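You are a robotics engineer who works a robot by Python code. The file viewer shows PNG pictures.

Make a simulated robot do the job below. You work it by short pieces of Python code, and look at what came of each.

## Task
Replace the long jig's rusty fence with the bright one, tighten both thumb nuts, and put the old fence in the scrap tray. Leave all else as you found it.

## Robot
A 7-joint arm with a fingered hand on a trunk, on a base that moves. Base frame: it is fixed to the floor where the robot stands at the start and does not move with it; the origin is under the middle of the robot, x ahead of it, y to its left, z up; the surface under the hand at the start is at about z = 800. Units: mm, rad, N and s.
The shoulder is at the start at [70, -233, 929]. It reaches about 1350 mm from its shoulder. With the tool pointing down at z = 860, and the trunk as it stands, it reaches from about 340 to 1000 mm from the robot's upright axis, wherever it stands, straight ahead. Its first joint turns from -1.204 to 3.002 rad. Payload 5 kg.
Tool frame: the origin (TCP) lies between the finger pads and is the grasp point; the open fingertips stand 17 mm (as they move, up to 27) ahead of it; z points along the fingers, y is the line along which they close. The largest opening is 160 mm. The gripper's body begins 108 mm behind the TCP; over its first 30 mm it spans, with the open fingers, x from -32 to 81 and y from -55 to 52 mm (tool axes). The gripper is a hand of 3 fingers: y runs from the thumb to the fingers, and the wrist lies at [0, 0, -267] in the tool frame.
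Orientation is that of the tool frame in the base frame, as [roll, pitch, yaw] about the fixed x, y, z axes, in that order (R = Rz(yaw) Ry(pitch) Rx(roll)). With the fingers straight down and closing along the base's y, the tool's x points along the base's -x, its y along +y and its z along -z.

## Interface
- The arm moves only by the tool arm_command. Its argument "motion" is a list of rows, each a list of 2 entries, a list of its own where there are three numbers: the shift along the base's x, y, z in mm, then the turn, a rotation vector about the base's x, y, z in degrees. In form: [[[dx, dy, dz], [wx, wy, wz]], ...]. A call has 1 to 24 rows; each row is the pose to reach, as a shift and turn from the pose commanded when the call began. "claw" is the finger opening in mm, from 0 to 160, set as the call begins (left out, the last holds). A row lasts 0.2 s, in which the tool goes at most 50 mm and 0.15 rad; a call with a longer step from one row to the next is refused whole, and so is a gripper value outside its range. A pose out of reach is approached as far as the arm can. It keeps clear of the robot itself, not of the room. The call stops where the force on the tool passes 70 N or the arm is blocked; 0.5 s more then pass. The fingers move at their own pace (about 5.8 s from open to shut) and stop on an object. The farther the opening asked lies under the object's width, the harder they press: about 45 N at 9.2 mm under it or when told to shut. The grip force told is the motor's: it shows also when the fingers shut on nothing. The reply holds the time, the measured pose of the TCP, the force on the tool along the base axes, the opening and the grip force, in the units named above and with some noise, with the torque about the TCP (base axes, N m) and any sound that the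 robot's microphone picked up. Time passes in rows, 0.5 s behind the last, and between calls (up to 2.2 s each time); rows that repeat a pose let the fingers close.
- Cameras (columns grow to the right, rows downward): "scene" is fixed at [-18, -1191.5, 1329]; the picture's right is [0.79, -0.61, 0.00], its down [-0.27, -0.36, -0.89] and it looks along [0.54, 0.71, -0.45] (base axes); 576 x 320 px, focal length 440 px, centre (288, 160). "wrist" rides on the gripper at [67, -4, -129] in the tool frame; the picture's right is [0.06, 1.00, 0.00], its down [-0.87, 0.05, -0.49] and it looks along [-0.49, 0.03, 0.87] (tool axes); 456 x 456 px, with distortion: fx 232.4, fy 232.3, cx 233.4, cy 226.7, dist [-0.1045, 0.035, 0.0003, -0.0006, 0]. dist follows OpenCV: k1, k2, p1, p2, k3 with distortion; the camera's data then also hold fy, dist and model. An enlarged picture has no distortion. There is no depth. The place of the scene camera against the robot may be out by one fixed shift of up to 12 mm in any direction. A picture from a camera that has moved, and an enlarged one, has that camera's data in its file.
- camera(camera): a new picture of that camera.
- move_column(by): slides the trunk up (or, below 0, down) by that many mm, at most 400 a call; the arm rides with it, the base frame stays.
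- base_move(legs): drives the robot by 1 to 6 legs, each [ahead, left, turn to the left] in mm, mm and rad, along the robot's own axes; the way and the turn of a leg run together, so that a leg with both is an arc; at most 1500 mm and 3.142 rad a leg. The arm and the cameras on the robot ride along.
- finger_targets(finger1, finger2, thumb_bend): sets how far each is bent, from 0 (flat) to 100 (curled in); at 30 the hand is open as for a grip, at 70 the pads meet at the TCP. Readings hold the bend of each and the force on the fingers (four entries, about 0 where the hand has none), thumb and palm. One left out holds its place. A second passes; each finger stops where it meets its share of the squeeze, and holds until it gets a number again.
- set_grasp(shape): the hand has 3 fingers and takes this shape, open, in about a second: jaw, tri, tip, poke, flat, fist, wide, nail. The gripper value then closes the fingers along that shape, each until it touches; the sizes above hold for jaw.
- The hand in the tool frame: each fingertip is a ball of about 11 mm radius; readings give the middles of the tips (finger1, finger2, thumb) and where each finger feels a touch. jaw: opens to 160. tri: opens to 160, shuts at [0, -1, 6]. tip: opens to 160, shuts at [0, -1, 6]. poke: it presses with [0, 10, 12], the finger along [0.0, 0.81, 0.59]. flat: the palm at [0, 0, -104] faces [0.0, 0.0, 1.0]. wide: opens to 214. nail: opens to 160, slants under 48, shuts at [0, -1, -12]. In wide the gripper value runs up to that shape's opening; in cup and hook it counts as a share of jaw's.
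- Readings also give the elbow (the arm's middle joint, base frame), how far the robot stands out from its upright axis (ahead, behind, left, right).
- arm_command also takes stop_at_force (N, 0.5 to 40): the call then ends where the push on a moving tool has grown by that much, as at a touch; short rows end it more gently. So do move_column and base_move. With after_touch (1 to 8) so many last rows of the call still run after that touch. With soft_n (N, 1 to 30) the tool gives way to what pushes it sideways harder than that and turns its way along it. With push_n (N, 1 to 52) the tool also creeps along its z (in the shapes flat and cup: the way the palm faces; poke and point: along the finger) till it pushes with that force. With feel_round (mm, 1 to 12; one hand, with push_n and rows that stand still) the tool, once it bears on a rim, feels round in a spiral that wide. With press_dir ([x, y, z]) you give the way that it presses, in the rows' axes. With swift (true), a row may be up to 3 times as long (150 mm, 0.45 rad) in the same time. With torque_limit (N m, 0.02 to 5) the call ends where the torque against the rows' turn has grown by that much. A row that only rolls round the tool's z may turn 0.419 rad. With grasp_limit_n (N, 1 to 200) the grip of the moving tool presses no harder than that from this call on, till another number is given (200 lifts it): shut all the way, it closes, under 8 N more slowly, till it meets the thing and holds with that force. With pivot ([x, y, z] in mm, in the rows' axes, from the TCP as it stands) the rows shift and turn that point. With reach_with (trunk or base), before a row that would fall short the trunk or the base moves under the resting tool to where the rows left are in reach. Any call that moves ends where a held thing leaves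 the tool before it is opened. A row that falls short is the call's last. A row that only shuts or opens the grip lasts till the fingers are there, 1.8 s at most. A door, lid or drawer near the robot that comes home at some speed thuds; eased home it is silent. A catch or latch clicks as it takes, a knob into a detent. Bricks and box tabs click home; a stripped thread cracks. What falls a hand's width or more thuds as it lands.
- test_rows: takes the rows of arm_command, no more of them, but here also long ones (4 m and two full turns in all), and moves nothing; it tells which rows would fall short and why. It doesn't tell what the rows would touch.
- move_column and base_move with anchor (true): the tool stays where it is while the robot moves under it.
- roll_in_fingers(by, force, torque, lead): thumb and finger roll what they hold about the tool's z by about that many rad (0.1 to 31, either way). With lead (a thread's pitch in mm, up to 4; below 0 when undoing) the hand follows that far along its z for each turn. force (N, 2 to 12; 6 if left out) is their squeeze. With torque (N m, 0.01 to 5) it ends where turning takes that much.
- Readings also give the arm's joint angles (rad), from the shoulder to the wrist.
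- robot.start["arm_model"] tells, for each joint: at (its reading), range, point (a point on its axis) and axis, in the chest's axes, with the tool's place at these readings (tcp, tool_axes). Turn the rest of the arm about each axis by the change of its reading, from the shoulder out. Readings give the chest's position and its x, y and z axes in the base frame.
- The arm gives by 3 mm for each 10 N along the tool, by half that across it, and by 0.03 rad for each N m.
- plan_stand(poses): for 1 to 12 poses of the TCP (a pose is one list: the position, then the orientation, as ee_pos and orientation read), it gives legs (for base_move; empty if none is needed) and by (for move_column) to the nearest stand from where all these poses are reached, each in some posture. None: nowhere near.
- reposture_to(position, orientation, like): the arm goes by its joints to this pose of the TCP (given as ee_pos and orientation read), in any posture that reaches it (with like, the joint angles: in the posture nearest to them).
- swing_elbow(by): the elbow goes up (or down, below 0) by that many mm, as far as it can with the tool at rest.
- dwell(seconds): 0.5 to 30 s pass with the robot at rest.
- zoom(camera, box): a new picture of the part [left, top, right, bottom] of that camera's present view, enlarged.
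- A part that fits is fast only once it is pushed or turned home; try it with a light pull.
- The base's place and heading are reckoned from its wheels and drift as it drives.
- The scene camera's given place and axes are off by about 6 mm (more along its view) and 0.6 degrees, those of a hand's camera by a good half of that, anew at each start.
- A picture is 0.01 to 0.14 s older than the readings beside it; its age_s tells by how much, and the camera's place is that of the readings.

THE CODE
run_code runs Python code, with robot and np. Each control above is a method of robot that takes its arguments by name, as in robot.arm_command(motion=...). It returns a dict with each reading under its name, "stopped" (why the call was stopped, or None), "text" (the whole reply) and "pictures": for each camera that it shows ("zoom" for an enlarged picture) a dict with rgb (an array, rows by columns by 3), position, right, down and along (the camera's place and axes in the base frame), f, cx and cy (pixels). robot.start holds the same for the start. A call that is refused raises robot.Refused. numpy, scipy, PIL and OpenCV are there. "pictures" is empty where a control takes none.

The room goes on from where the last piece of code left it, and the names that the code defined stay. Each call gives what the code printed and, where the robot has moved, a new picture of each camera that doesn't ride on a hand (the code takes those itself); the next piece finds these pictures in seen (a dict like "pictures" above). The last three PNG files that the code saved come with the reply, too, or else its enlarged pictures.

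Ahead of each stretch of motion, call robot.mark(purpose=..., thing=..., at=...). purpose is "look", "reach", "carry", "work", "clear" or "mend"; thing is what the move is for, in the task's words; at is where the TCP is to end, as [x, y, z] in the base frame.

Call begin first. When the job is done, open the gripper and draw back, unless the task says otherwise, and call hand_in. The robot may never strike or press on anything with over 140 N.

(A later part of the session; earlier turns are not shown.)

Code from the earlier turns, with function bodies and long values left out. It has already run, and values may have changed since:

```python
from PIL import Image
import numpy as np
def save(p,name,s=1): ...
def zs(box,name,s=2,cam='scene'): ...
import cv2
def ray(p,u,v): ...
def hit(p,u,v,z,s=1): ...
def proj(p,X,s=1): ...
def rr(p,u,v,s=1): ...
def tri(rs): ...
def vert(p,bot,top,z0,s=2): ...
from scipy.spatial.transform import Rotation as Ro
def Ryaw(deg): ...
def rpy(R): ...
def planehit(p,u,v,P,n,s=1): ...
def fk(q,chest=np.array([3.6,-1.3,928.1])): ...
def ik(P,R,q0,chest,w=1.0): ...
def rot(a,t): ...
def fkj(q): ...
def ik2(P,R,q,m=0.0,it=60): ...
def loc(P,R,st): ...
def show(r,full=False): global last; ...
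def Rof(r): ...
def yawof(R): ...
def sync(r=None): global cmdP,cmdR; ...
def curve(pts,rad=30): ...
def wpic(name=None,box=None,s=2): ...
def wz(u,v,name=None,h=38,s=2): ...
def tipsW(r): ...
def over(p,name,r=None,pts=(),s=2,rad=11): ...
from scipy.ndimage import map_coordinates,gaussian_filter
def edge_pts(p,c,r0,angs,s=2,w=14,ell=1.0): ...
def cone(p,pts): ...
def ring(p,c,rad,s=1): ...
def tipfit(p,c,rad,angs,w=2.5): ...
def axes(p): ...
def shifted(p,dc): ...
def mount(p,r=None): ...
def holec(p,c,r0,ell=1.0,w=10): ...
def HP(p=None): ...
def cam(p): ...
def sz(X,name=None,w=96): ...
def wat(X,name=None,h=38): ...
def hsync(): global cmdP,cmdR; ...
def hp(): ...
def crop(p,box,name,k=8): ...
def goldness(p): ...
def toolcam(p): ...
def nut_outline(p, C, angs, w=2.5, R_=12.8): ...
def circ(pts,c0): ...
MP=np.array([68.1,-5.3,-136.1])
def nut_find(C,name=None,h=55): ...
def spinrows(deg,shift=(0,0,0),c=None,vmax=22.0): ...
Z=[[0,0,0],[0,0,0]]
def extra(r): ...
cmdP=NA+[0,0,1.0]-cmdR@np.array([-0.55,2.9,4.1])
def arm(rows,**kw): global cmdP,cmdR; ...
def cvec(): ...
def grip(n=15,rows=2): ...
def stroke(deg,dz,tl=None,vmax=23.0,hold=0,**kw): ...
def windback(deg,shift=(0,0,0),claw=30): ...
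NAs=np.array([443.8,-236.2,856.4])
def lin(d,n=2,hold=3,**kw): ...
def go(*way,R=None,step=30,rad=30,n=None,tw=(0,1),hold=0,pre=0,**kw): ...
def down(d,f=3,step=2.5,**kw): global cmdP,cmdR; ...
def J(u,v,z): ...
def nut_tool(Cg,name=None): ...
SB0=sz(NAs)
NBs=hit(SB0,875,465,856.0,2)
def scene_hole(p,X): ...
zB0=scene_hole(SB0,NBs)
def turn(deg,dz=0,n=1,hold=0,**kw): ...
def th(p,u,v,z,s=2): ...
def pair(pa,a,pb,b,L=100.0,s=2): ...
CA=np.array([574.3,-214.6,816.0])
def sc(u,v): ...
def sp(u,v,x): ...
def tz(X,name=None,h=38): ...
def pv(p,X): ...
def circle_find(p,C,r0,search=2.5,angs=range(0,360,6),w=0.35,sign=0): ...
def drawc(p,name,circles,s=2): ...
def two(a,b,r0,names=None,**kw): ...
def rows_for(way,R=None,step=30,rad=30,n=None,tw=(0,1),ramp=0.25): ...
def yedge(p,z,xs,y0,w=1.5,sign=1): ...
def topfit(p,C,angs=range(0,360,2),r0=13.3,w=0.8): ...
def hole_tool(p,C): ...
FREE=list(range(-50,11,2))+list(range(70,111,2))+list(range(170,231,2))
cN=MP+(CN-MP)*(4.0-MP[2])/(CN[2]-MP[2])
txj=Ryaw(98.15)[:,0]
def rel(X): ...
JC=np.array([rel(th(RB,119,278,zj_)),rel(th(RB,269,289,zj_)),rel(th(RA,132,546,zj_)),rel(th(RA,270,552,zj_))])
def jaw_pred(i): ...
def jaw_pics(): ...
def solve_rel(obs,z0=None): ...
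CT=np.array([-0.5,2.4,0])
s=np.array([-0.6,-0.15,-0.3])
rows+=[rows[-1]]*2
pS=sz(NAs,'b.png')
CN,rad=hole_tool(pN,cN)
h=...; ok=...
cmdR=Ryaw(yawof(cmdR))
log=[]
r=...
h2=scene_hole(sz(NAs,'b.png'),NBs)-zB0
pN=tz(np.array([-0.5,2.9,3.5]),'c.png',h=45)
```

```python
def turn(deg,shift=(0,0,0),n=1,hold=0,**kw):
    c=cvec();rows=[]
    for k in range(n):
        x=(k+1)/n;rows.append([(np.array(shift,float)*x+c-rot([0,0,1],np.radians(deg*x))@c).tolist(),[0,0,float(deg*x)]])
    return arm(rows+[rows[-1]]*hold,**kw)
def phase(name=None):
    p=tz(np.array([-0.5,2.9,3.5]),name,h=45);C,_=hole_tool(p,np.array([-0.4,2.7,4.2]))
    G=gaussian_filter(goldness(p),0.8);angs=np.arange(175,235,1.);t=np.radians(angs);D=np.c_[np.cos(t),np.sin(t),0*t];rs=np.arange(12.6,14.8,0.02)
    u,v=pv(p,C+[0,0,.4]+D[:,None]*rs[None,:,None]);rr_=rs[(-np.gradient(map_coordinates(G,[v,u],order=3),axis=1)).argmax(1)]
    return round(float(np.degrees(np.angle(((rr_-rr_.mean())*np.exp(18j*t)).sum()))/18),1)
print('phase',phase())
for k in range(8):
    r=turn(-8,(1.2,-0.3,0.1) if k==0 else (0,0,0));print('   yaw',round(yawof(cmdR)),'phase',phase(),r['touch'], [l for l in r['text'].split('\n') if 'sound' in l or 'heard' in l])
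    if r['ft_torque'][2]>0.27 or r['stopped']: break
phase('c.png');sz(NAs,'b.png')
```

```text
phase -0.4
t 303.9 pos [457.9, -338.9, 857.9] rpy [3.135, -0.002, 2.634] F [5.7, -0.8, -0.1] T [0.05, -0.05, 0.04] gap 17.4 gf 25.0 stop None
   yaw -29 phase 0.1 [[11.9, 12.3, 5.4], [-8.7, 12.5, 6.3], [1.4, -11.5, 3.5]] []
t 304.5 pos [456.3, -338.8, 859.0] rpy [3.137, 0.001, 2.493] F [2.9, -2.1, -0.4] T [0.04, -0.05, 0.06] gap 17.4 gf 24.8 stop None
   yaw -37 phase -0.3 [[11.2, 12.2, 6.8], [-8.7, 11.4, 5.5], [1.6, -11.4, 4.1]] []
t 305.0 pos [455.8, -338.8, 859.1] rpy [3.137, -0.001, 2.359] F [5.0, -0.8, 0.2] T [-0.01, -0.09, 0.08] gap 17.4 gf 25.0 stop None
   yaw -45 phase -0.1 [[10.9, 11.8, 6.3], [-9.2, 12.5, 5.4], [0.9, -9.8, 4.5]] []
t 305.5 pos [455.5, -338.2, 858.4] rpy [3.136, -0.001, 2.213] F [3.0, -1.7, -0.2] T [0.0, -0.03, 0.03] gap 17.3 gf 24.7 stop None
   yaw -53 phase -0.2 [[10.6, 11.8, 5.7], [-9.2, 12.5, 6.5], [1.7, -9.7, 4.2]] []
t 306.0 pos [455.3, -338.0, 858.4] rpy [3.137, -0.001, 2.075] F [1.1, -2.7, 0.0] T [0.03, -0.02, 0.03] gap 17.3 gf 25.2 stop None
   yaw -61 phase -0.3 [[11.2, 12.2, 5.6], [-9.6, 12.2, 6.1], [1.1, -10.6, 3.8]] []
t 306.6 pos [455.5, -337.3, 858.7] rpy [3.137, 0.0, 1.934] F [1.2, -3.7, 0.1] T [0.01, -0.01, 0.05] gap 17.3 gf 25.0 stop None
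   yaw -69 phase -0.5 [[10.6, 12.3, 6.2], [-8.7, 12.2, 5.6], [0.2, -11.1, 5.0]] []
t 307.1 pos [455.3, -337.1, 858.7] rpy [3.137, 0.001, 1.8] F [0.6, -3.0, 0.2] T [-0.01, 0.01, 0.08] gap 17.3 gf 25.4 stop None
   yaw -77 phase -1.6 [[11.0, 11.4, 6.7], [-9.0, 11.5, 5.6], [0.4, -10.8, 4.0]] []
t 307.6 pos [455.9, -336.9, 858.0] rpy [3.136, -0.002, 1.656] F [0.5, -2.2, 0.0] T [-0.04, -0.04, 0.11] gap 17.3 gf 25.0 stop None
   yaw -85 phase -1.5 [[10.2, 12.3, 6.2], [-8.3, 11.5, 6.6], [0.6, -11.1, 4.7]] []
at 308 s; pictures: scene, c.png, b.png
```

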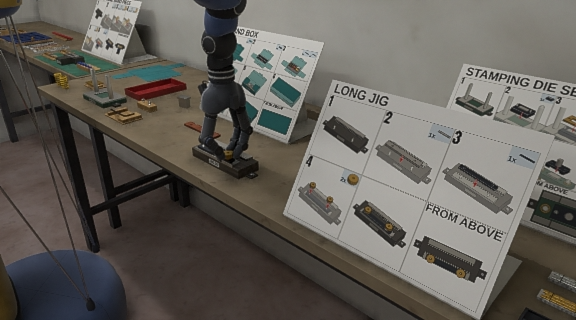

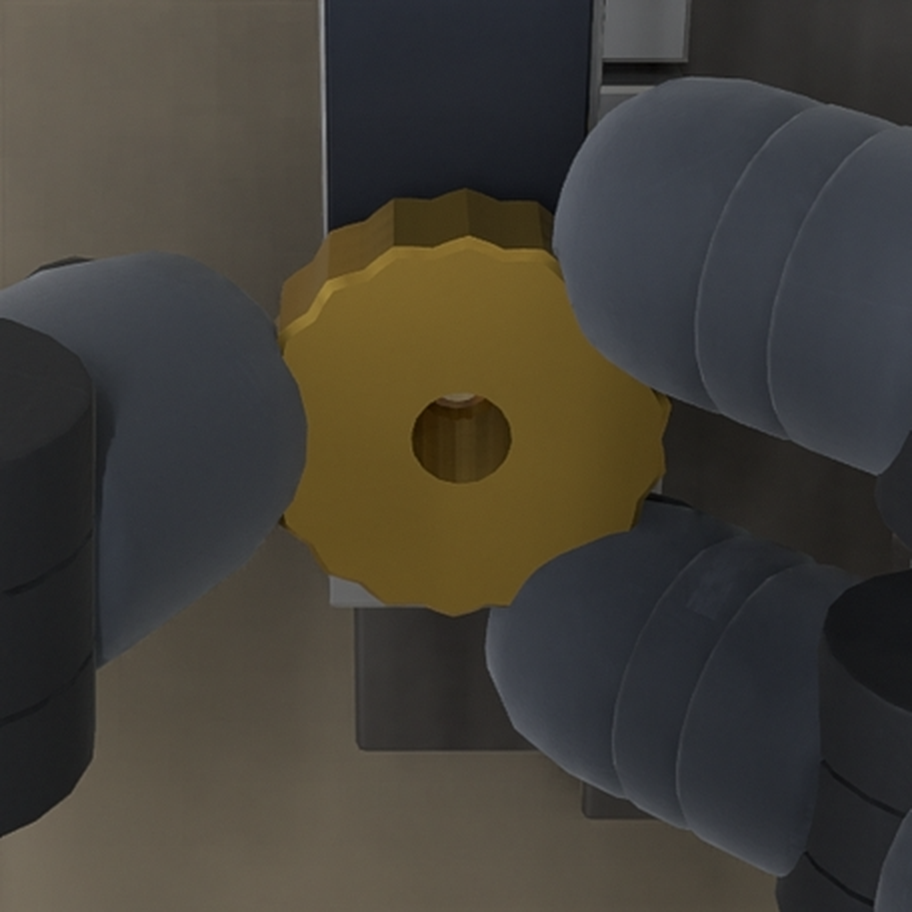

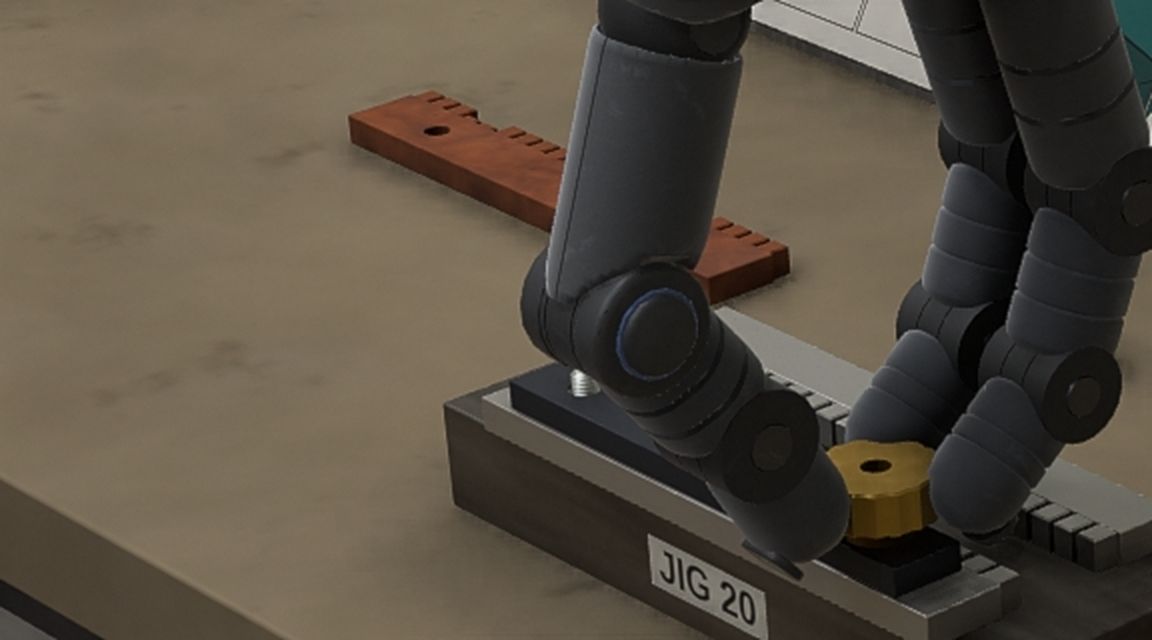

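```python
print('height',scene_hole(sz(NAs),NBs)-zB0)
for k in range(5):
    r=turn(-6,(0.1,-0.4,0) if k==0 else (0,0,0));print('   yaw',round(yawof(cmdR)),'phase',phase(),r['touch'],'h',round(scene_hole(sz(NAs),NBs)-zB0,3), [l for l in r['text'].split('\n') if 'sound' in l or 'heard' in l])
    if r['ft_torque'][2]>0.2 or r['stopped']: break
phase('c.png');sz(NAs,'b.png');print(r['text'])
```

```text
height -0.20788650825954846
t 308.1 pos [455.9, -336.7, 858.0] rpy [3.138, -0.002, 1.552] F [-3.0, -1.4, -0.7] T [0.01, -0.02, 0.19] gap 17.3 gf 24.2 stop None
   yaw -91 phase -2.5 [[11.2, 12.0, 5.4], [-9.1, 11.9, 6.2], [0.4, -10.6, 4.2]] h -0.229 []
t 308.6 pos [455.8, -336.4, 858.0] rpy [3.138, -0.002, 1.45] F [-2.7, -1.8, -0.2] T [0.0, -0.01, 0.17] gap 17.4 gf 24.9 stop None
   yaw -97 phase -4.1 [[10.6, 12.4, 4.5], [-9.2, 11.0, 6.3], [0.9, -11.7, 4.6]] h -0.241 []
t 309.1 pos [455.3, -337.1, 859.4] rpy [-3.141, -0.004, 1.35] F [-2.1, -1.7, 0.3] T [-0.02, -0.01, 0.19] gap 17.4 gf 24.8 stop None
   yaw -103 phase -4.6 [[10.4, 11.9, 5.4], [-8.7, 11.3, 6.0], [0.7, -10.9, 3.5]] h -0.236 []
t 309.6 pos [455.3, -336.8, 859.4] rpy [3.136, -0.001, 1.244] F [-2.4, -0.4, -0.4] T [-0.03, 0.01, 0.24] gap 17.4 gf 25.0 stop None
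   yaw -109 phase -5.6 [[10.5, 12.2, 4.8], [-9.4, 11.3, 6.3], [2.7, -10.5, 4.3]] h -0.262 []
clock: 309.6
ee_pos: [455.3, -336.8, 859.4]
orientation: [3.136, -0.001, 1.244]
force: [-2.4, -0.4, -0.4]
ft_torque: [-0.03, 0.01, 0.24]
finger_gap: 17.4
gripper_force: 25.0
shape: tip
bend: [67.0, 67.0, 66.0]
finger forces: [17.7, 10.2, 0.1, 0.0, 24.2, 0.1]
fingertips: [[15.0, 18.4, 4.9], [-14.9, 15.5, 6.0], [0.4, -19.3, 4.3]]
touch: [[10.5, 12.2, 4.8], [-9.4, 11.3, 6.3], [2.7, -10.5, 4.3]]
joint angles: [1.269, 1.504, -1.887, 1.953, -0.991, -0.246, 2.272]
elbow: [134.7, -493.0, 1454.8]
joints allow a turn about the tool's z of: [0.698, -5.236]
trunk travel left (down, up): [-879.0, 61.0]
robot x, y, heading: [5.7, 298.8, -0.002]
stands out: [530.0, 280.0, 280.0, 882.0]
chest position: [5.9, 286.5, 1487.6]
chest axes: [[1.0, -0.0053, -0.0022], [0.0053, 1.0, 0.0067], [0.0021, -0.0067, 1.0]]
at 310 s; pictures: scene, c.png, b.png
```

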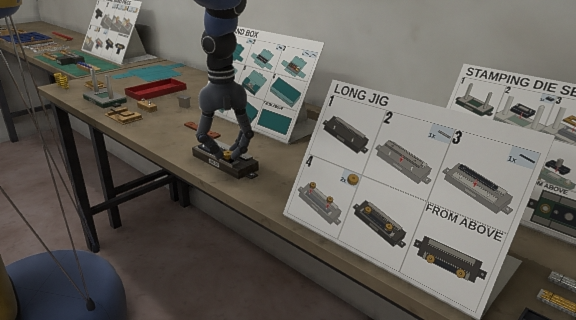

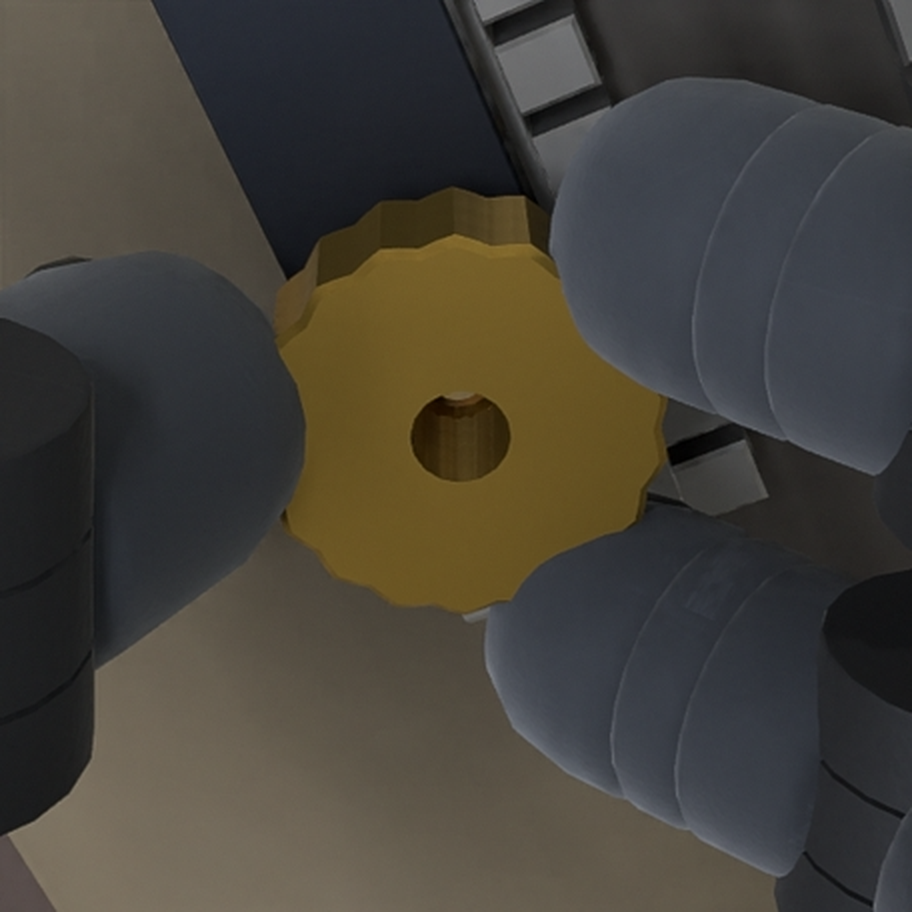

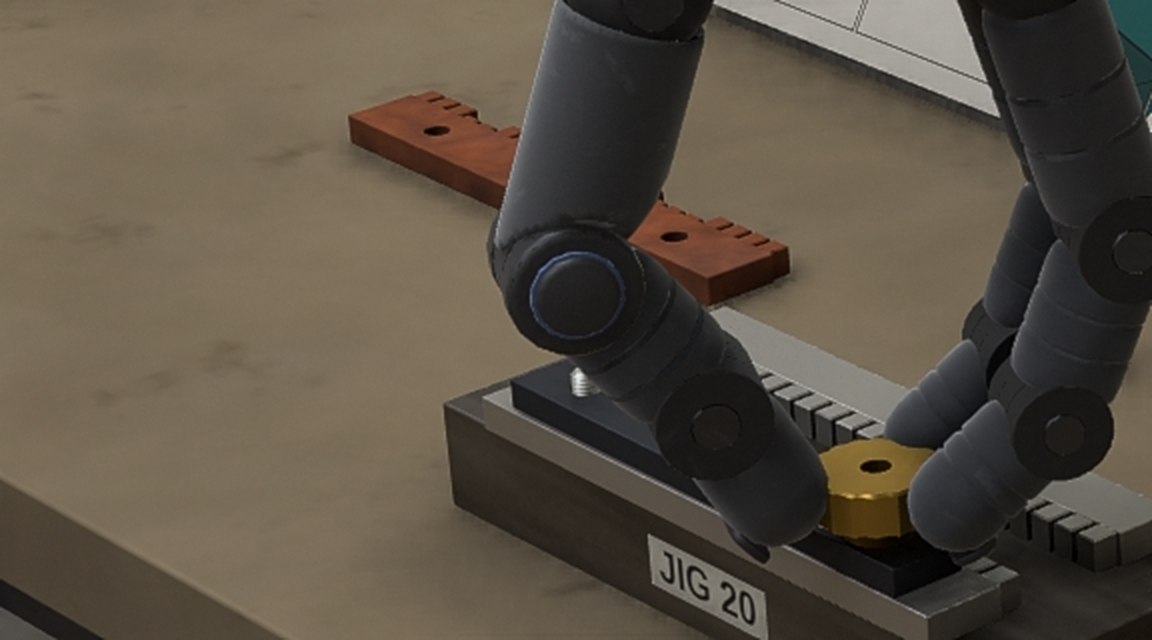

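```python
for k in range(3):
    r=turn(-7,(-0.3,-0.1,0.15));print('   yaw',round(yawof(cmdR)),'phase',phase(),'h',round(scene_hole(sz(NAs),NBs)-zB0,3));extra(r)
    if r['ft_torque'][2]>0.36 or r['stopped']: break
phase('c.png');sz(NAs,'b.png')
```

```text
t 310.1 pos [455.6, -335.2, 858.3] rpy [3.14, 0.0, 1.128] F [-3.5, -0.5, 0.2] T [-0.03, 0.0, 0.3] gap 17.4 gf 24.7 stop None
   yaw -116 phase -6.7 h -0.282
    bend: [67.0, 67.0, 66.0] | finger forces: [18.5, 9.8, 0.0, 0.0, 25.6, 0.0] | fingertips: [[15.0, 18.4, 4.9], [-14.9, 15.5, 6.0], [0.4, -19.3, 4.3]] | touch: [[11.2, 11.9, 5.2], [-9.1, 11.5, 6.3], [1.9, -11.0, 4.4]]
t 310.7 pos [455.6, -334.3, 859.8] rpy [-3.14, -0.001, 1.001] F [-3.5, 0.1, -1.0] T [-0.03, 0.07, 0.21] gap 17.5 gf 24.8 stop None
   yaw -123 phase 9.5 h -0.294
    bend: [67.0, 67.0, 65.0] | finger forces: [17.2, 13.2, 0.0, 0.0, 24.5, 0.0] | fingertips: [[15.0, 18.4, 4.9], [-15.0, 16.2, 7.0], [0.4, -19.3, 4.3]] | touch: [[9.9, 11.8, 4.9], [-10.1, 11.1, 6.0], [0.1, -11.6, 4.0]]
t 311.2 pos [457.8, -333.9, 859.0] rpy [3.138, 0.0, 0.871] F [-0.4, 3.5, 0.0] T [-0.01, 0.02, 0.16] gap 16.9 gf 24.5 stop None
   yaw -130 phase 1.8 h -0.292
    bend: [68.0, 66.0, 66.0] | finger forces: [15.3, 14.3, 0.0, 0.0, 22.4, 0.1] | fingertips: [[14.8, 15.9, 4.7], [-15.1, 18.2, 6.2], [0.4, -19.3, 4.3]] | touch: [[9.6, 11.2, 4.4], [-10.8, 12.0, 5.2], [-0.6, -11.2, 4.1]]
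at 311 s; pictures: scene, c.png, b.png
```

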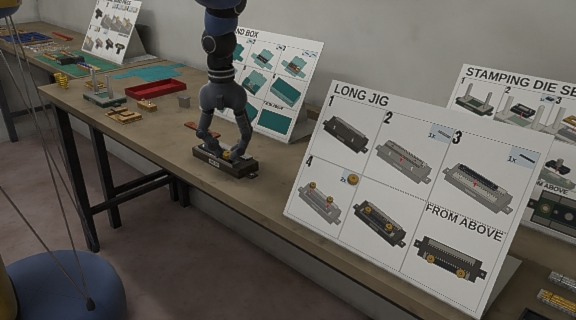

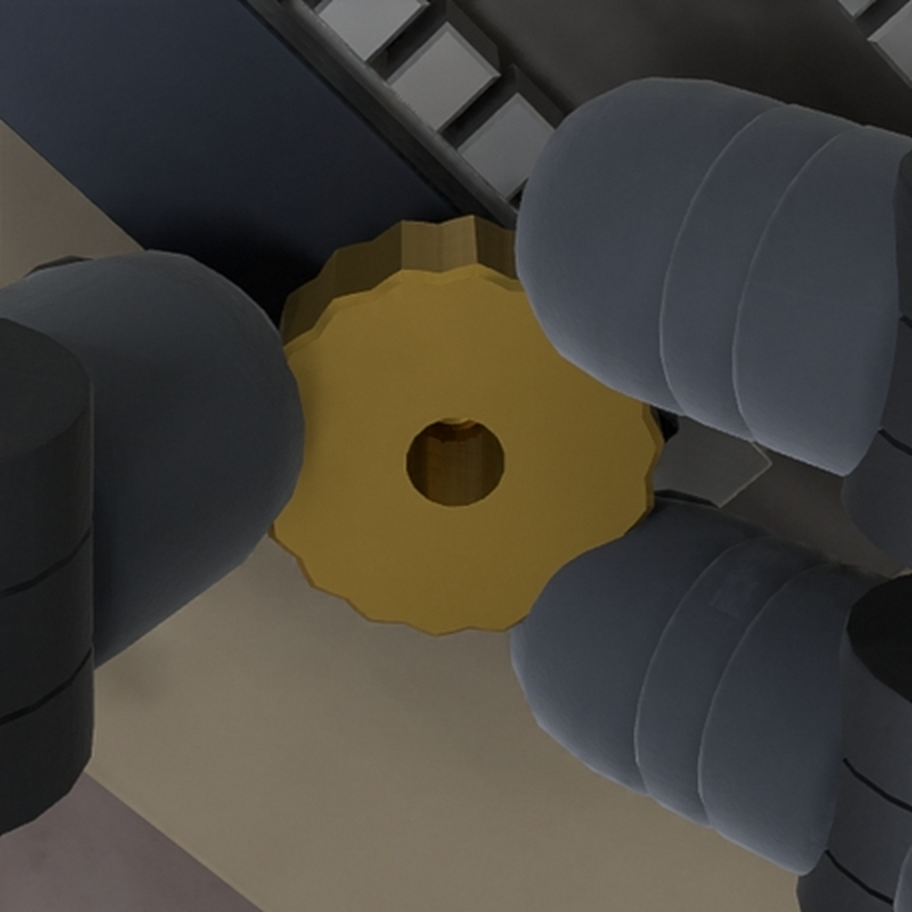

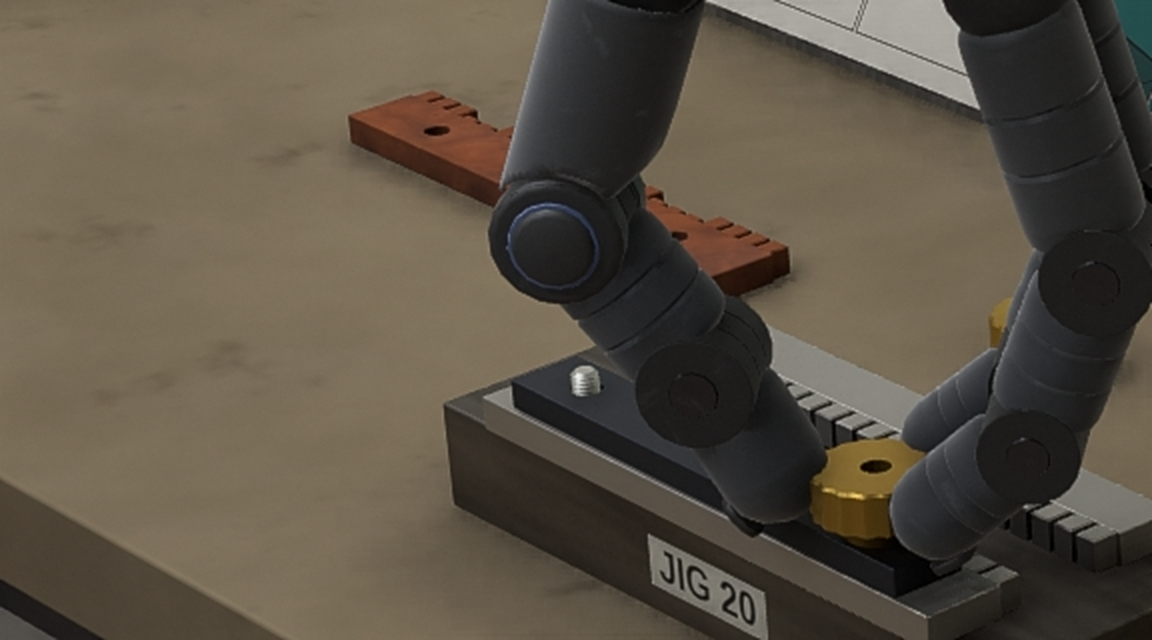

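```python
robot.mark(purpose='clear',thing='right thumb nut',at=(cmdP+[0,0,26]).tolist())
r=arm([Z,[[0,0,3],[0,0,3]],[[0,0,9],[0,0,11]],[[0,0,16],[0,0,19]],[[0,0,22],[0,0,27]],[[0,0,26],[0,0,35]]],claw=32)
ct=nut_tool(cmdP+cmdR@np.array([-0.5,2.5,30.5]));Bc=cmdP+cmdR@ct;print('B in cmd frame',Bc,'ee',last['ee_pos'],cmdP)
hB=scene_hole(sz(NAs,'b.png'),NBs)-zB0;print('height',hB)
off=np.array([457.7,-335.4,855.7])-Bc;print(off);cmdP=cmdP+off
Rn=Ryaw(70);tgt=CA-Rn@np.array([-0.5,2.6,4.0])
robot.mark(purpose='reach',thing='left thumb nut on the bench',at=tgt.tolist())
dy=70-yawof(cmdR)
rows,_,_=rows_for([cmdP+[0,0,6],[tgt[0],tgt[1],cmdP[2]+2],tgt+[0,0,14]],Rn,n=22,rad=35)
v=np.ones(22);v[0]=.6;v[-2]=.7;v[-1]=.25;f=np.cumsum(v)/v.sum()
for k in range(22): rows[k][1]=[0,0,float(dy*f[k])]
r=arm(rows)
ct=nut_tool(CA,'c.png');print(cmdP+cmdR@ct)
p=tz(ct,h=45);C,rad=hole_tool(p,ct);tf=topfit(p,C);print('now',C,rad,tf)
```

```text
t 313.7 pos [456.5, -334.7, 887.1] rpy [3.137, -0.006, 1.481] F [0.0, -0.5, -0.9] T [-0.01, -0.02, 0.0] gap 31.7 gf 0.1 stop None
nut [ 457.9 -335.   856. ] in tool [-0.5, 1.89, 30.87] n 200 sd 0.21
B in cmd frame [ 458.5 -335.9  856.2] ee [456.5, -334.7, 887.1] [ 456.7 -335.2  887. ]
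height -0.03948691575169505
[-0.8  0.5 -0.5]
t 318.4 pos [576.7, -216.7, 833.5] rpy [3.136, 0.004, -1.926] F [0.0, -0.2, 0.5] T [0.0, 0.03, 0.02] gap 31.7 gf 0.1 stop None
nut [ 574.1 -214.2  815.9] in tool [-1.44, 2.15, 18.17] n 201 sd 0.19
[ 575.1 -213.9  815.8]
now [-1.5  2.1 18.2] 3.29 [-1.406, 2.11, 13.193]
at 318 s; pictures: scene, b.png, c.png
```

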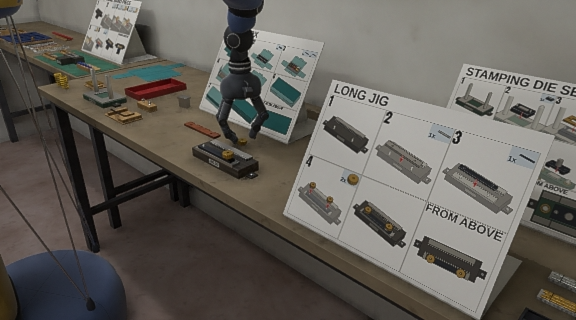

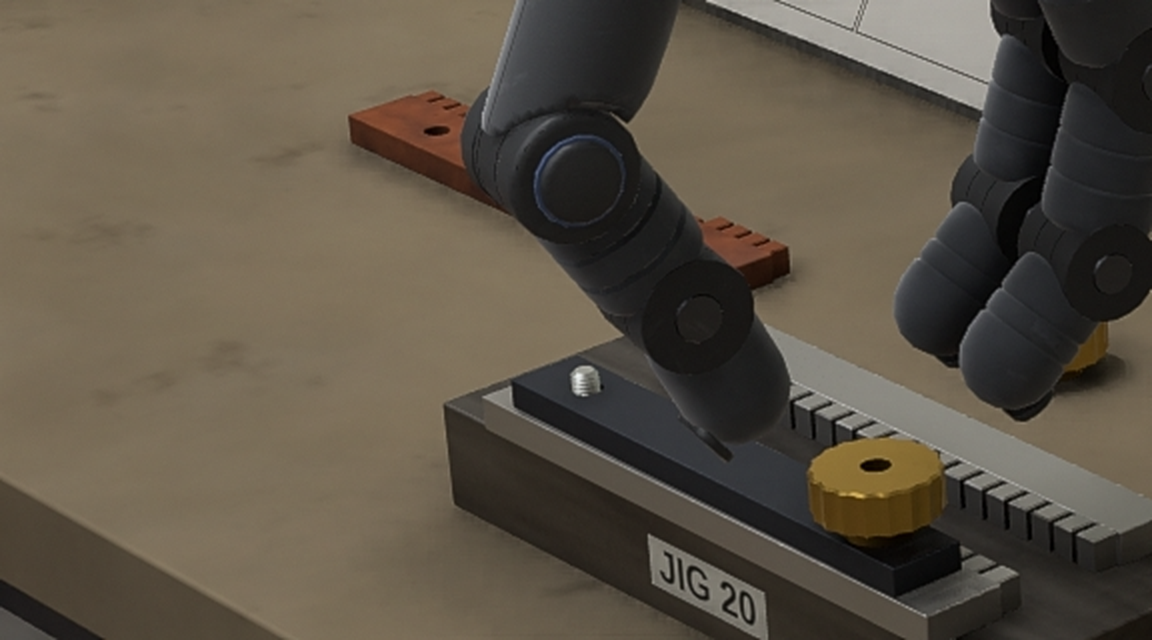

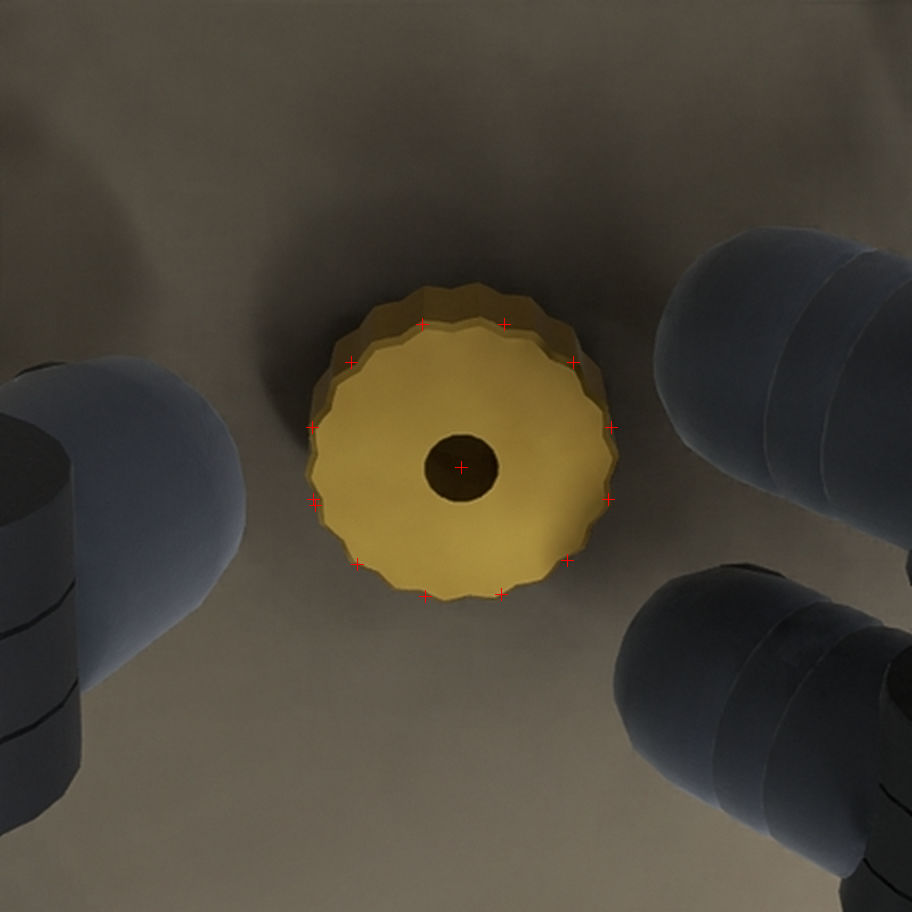

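```python
import os,glob
fs=sorted(glob.glob('*_zoom.png')+glob.glob('*/*_zoom.png'),key=os.path.getmtime);print(os.getcwd(),len(fs),fs[-12:],os.listdir('.')[:10])
pnow=sz(NAs);print(scene_hole(pnow,NBs)-zB0)
def strip(ps,box,name,k=6):
    ims=[Image.fromarray(np.asarray(p).astype(np.uint8)).crop(box) for p in ps];w_,h_=ims[0].size
    o=Image.new('RGB',(w_*k*len(ims),h_*k))
    for i,im in enumerate(ims): o.paste(im.resize((w_*k,h_*k),Image.BICUBIC),(i*w_*k,0))
    o.point(lambda v:min(255,int(255*(v/255)**0.65))).save(name)
strip([SB0['rgb'],pnow['rgb']],(395,210,495,305),'a.png')
```

```text
/workdir/runs/start0 217 ['pics/054_zoom.png', 'pics/085_zoom.png', 'pics/298_zoom.png', 'pics/355_zoom.png', 'pics/146_zoom.png', 'pics/473_zoom.png', 'pics/341_zoom.png', 'pics/231_zoom.png', 'pics/463_zoom.png', 'pics/086_zoom.png', 'pics/331_zoom.png', 'pics/123_zoom.png'] ['now.json', '.link', '.new', 'a.png', '.mark', 'c.png', '.shown', 'printed.txt', 'pics', 'b.png']
-0.03835189132314554
at 318 s; pictures: a.png
```

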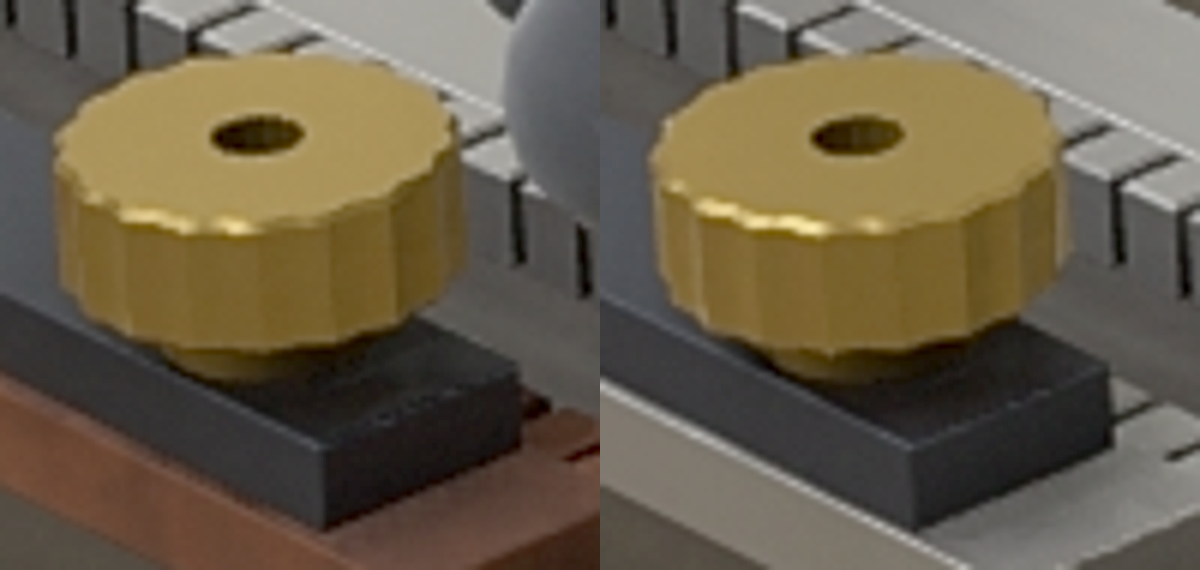

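```python
fs=sorted(glob.glob('pics/*_zoom.png'))
for f in fs[-12:]:
    im=Image.open(f);print(f,im.size,str(im.info)[:330])
```

```text
pics/461_zoom.png (576, 320) {}
pics/463_zoom.png (456, 456) {}
pics/464_zoom.png (576, 320) {}
pics/466_zoom.png (456, 456) {}
pics/467_zoom.png (576, 320) {}
pics/468_zoom.png (456, 456) {}
pics/469_zoom.png (576, 320) {}
pics/473_zoom.png (456, 456) {}
pics/475_zoom.png (576, 320) {}
pics/478_zoom.png (456, 456) {}
pics/480_zoom.png (456, 456) {}
pics/482_zoom.png (576, 320) {}
at 318 s; pictures: none, as the robot has not moved
```

```python
def phase_of(p,C0,angs,search=3.5):
    C,_,_=circle_find(p,C0,3.3,sign=1,search=search)
    G=gaussian_filter(goldness(p),0.8);t=np.radians(angs);D=np.c_[np.cos(t),np.sin(t),0*t];rs=np.arange(12.6,14.8,0.02)
    u,v=pv(p,C+[0,0,.4]+D[:,None]*rs[None,:,None]);rr_=rs[(-np.gradient(map_coordinates(G,[v,u],order=3),axis=1)).argmax(1)]
    z=((rr_-rr_.mean())*np.exp(18j*t)).mean();return round(float(np.degrees(np.angle(z))/18),1),round(abs(z),3)
C0=np.array([-0.5,2.0,30.8]);p=tz(C0,h=55);p['rgb']=np.array(Image.open('pics/473_zoom.png').convert('RGB'))
ph=phase_of(p,C0,np.arange(100,260,1.));print('released',ph,(np.degrees(1.481)-ph[0])%20)
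C0=np.array([-0.5,2.9,3.5]);p=tz(C0,h=45);p['rgb']=np.array(Image.open('pics/468_zoom.png').convert('RGB'))
ph=phase_of(p,np.array([-0.5,2.9,4.2]),np.arange(175,235,1.));print('held',ph,(np.degrees(0.871)-ph[0])%20)
ld=lambda n:np.array(Image.open(f'pics/{n}_zoom.png').convert('RGB'))
strip([ld(469),ld(475)],(395,210,495,305),'a.png')
for n in (461,464,467,469,475,482):
    q=dict(pnow);q['rgb']=ld(n);e=edge_pts(q,(437.3,232.3),7.8,range(0,360,10),s=1,w=2.5,ell=0.44);print(n,np.round(cv2.fitEllipse(e.astype(np.float32))[0],2).tolist(),round(scene_hole(q,NBs)-zB0,3))
e=edge_pts(SB0,(437.3,232.3),7.8,range(0,360,10),s=1,w=2.5,ell=0.44);print('found',np.round(cv2.fitEllipse(e.astype(np.float32))[0],2).tolist())
```

```text
released (-4.1, np.float64(0.14)) 8.955049458874925
held (1.8, np.float64(0.134)) 8.10462395589471
461 [437.46, 232.76] -0.282
464 [437.49, 232.81] -0.294
467 [437.49, 232.79] -0.292
469 [437.5, 232.79] -0.294
475 [437.43, 232.23] -0.039
482 [437.44, 232.24] -0.038
found [437.39, 232.17]
at 318 s; pictures: a.png
```

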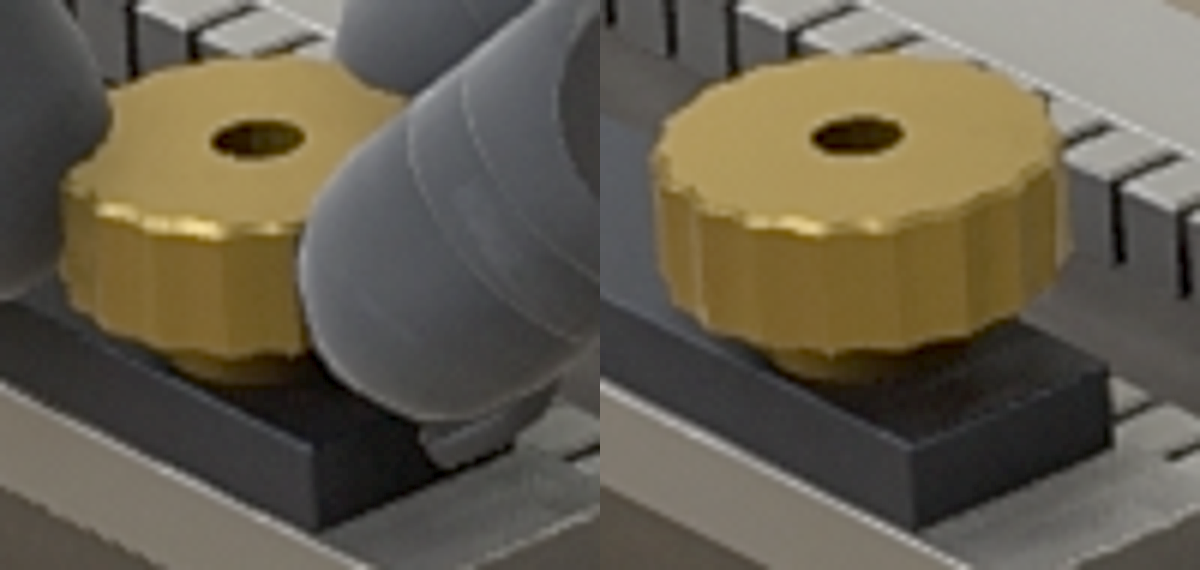

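```python
ct=np.array([-1.42,2.13,18.1]);d=ct-[-0.5,2.5,4.6]
r=go(cmdP+cmdR@(d*[1,1,0.4]),cmdP+cmdR@d,n=4,rad=4)
p=tz(np.array([-0.5,2.9,3.5]),h=45);C,rad=hole_tool(p,[-0.5,2.5,4.6]);tf=topfit(p,C);ct=MP+(C-MP)*13.18/tf[2];print('open',C,rad,tf,ct)
r=grip(15,3)
p=tz(np.array([-0.5,2.9,3.5]),h=45);C,rad=hole_tool(p,ct);print('shut',C,rad,topfit(p,C,FREE))
cN=C.copy();STA=np.array([443.2,-236.2,845.3]);STB=STA+100*txj
Rn=Ryaw(185);tgt=STA-Rn@(cN+[0,0,15])+[0,0,4.5];print(tgt)
robot.mark(purpose='carry',thing='left thumb nut: onto the left stud',at=(tgt-[0,0,5]).tolist())
if ct[2]<5.3:
    r=go([cmdP[0],cmdP[1],886],tgt+[0,0,16],tgt,R=Rn,step=20,rad=30,tw=(0.05,0.98));print(r['joint angles'])
    K=jaw_pics()
    pN=tz(np.array([-0.5,2.9,3.5]),'c.png',h=45);CN,rad=hole_tool(pN,cN);print(CN,rad)
```

```text
t 319.6 pos [577.2, -215.2, 819.8] rpy [3.137, 0.003, -1.927] F [0.2, -0.4, 0.2] T [0.02, -0.01, 0.01] gap 31.7 gf 0.1 stop None
open [-1.2  2.6  4.6] 3.293 [-0.981, 2.63, 13.237] [-0.9  2.6  4. ]
t 321.5 pos [577.6, -215.0, 820.0] rpy [3.137, 0.005, -1.927] F [-0.1, -0.2, 0.5] T [0.01, 0.0, 0.0] gap 17.2 gf 12.9 stop None
    mean force: [-0.3, -0.18, 0.04] | bend: [67.0, 66.0, 65.0] | finger forces: [4.3, 6.2, 0.1, 0.1, 10.0, 0.0] | fingertips: [[14.4, 17.4, 6.6], [-14.7, 19.1, 5.9], [-0.4, -19.2, 3.9]] | touch: [[7.9, 12.3, 6.4], [-10.0, 11.6, 6.2], [-1.3, -11.1, 5.0]]
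shut [-1.   2.7  4. ] 3.266 [-0.582, 2.748, 13.305]
[ 444.  -233.4  868.8]
t 326.4 pos [443.2, -233.4, 867.2] rpy [-3.14, 0.0, 0.08] F [0.2, 0.2, -0.5] T [0.0, 0.0, -0.02] gap 17.6 gf 15.3 stop None
[1.506, 1.408, -2.162, 2.114, -0.993, -0.335, -2.618]
[array([507.9, 336.1]), array([413.5, 582.4])]
[array([457.2, 331.5]), array([473.1, 597.5])]
[-1.2  3.   4. ] 3.264
at 326 s; pictures: scene, a.png, b.png, c.png
```

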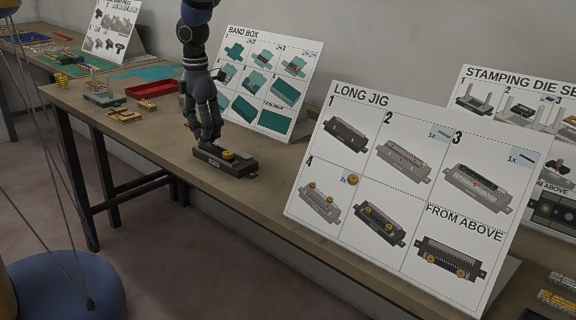

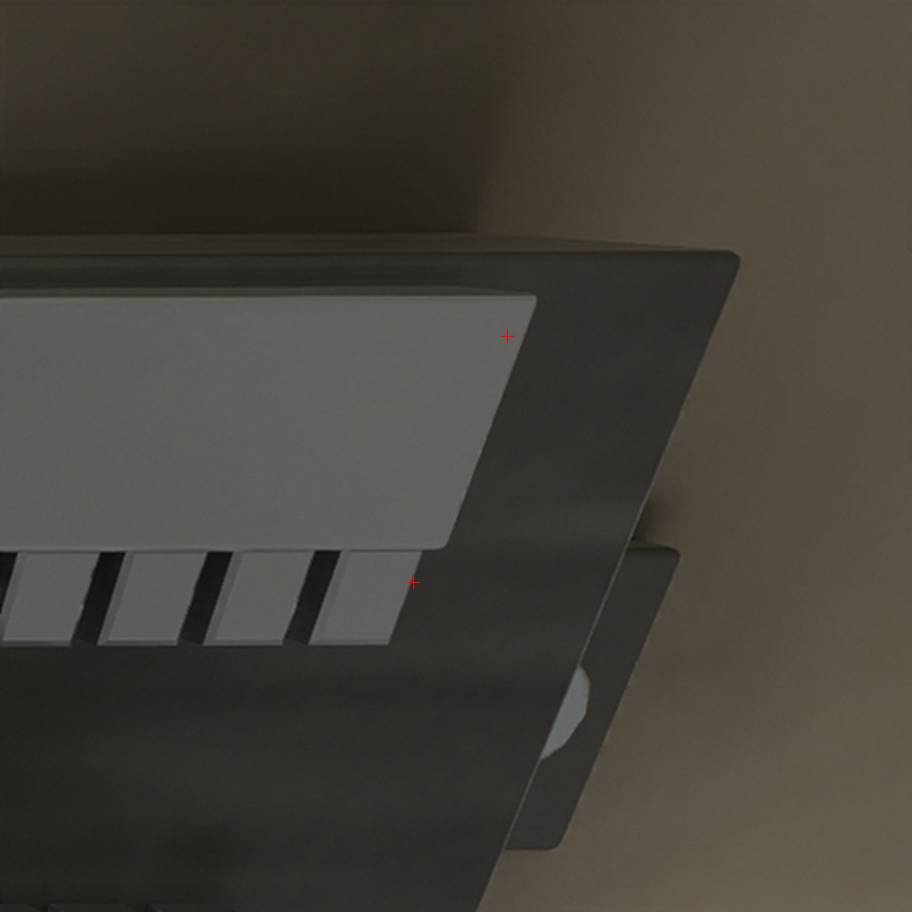

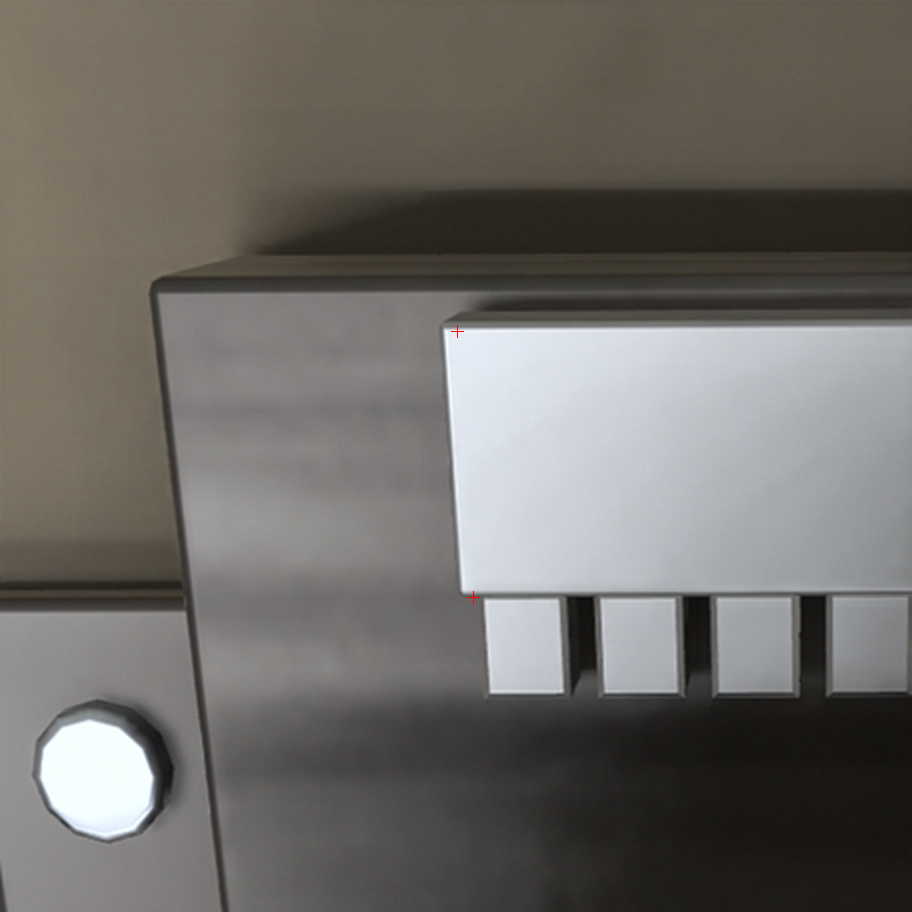

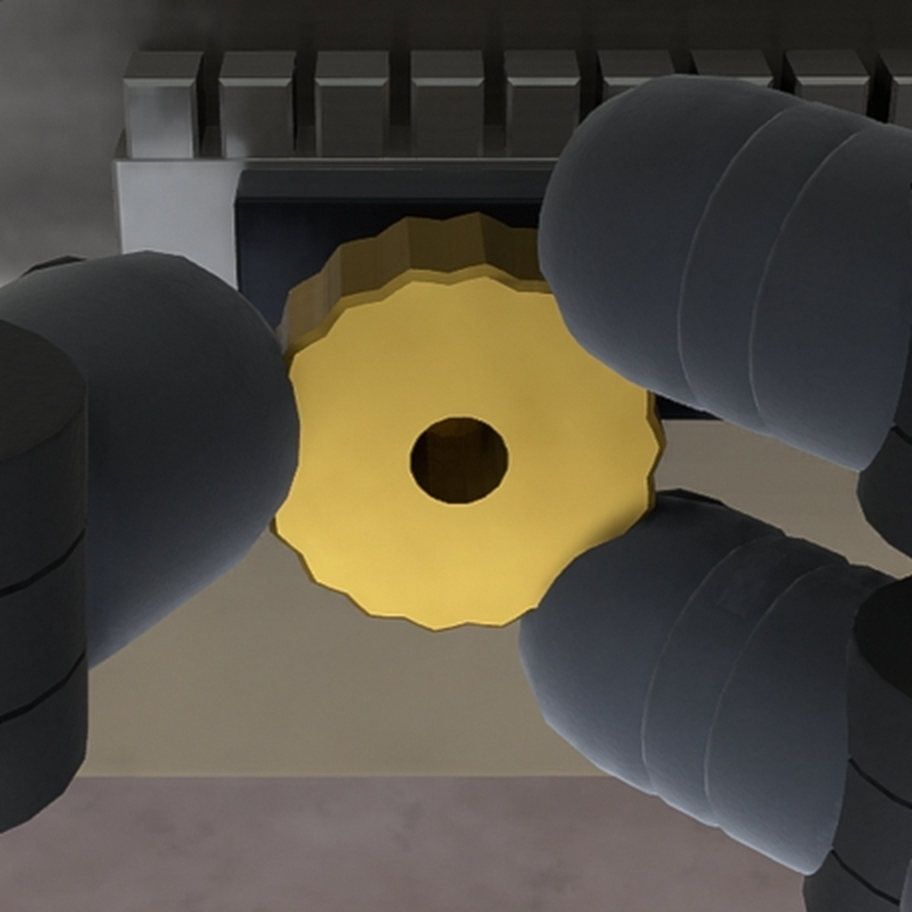

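```python
o,an,e=solve_rel([(K[0],538,295,JC[0]),(K[0],446,550,JC[1]),(K[1],442,323,JC[2]),(K[1],461,596,JC[3])])
oA=o-100*np.array([np.cos(an),np.sin(an),0])+[-0.5,0,-11];print(o,np.degrees(an),e,'stud A',oA)
n_=np.array([np.sin(np.radians(2.8)),-np.sin(np.radians(0.7)),1]);n_/=np.linalg.norm(n_)
bot=CN+15*n_;print('nut bottom',bot)
studW=cmdP+cmdR@oA;gap=oA[2]-bot[2]
Rt=cmdR@Ro.from_rotvec(np.cross(n_,[0,0,1])).as_matrix();rv=np.degrees(Ro.from_matrix(Rt@cmdR.T).as_rotvec())
s=studW+[0,0,gap]-Rt@bot-cmdP;print(gap,s,rv)
if 2<gap<7 and np.linalg.norm(s)<2.5:
    z0=cmdP[2];P0=cmdP+s
    rows=[[(s*f+[0,0,-z]).tolist(),(rv*f).tolist()] for f,z in ((.4,.3),(.8,.7),(1,1.3),(1,2.2),(1,3.2),(1,4.2),(1,5.2),(1,6.2),(1,7.2),(1,8.2))]
    r=arm(rows,stop_at_force=3.5);extra(r);cmdP[:2]=P0[:2];cmdR=Rt;print('went down',z0-r['ee_pos'][2])
    pN=tz(np.array([-0.5,2.9,3.5]),'c.png',h=45);CN2,rad=hole_tool(pN,cN);print(CN2,rad);sz(NAs,'b.png')
```

```text
[  6.6 102.5  32.3] 86.10135883763917 [0.13, 0.12, 0.1, 0.09] stud A [-0.7  2.7 21.3]
nut bottom [-0.4  2.8 19. ]
2.315513756190043 [ 0.7  0.3 -0.1] [-0.9  2.7 -0. ]
t 328.8 pos [444.8, -234.5, 863.0] rpy [3.127, 0.049, 0.08] F [-1.1, 1.8, 0.4] T [-0.04, 0.0, 0.01] gap 17.5 gf 15.0 stop stopped in row 10: the force on the tool changed by as much as was asked; the commanded pose now lies on the row's line, as far along as the tool got
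   (synced)
    bend: [67.0, 66.0, 65.0] | finger forces: [5.7, 8.8, 0.0, 0.0, 13.8, 0.0] | fingertips: [[14.4, 17.4, 6.6], [-14.7, 19.1, 5.9], [-0.4, -19.2, 3.9]] | touch: [[9.4, 11.6, 7.1], [-10.1, 11.9, 6.1], [-1.4, -10.7, 4.4]] | stopped in row 10: the force on the tool changed by as much as was asked; the commanded pose now lies on the row's line, as far along as the tool got
went down 5.794130089899454
[-1.4  2.6  4. ] 3.242
at 329 s; pictures: scene, c.png, b.png
```

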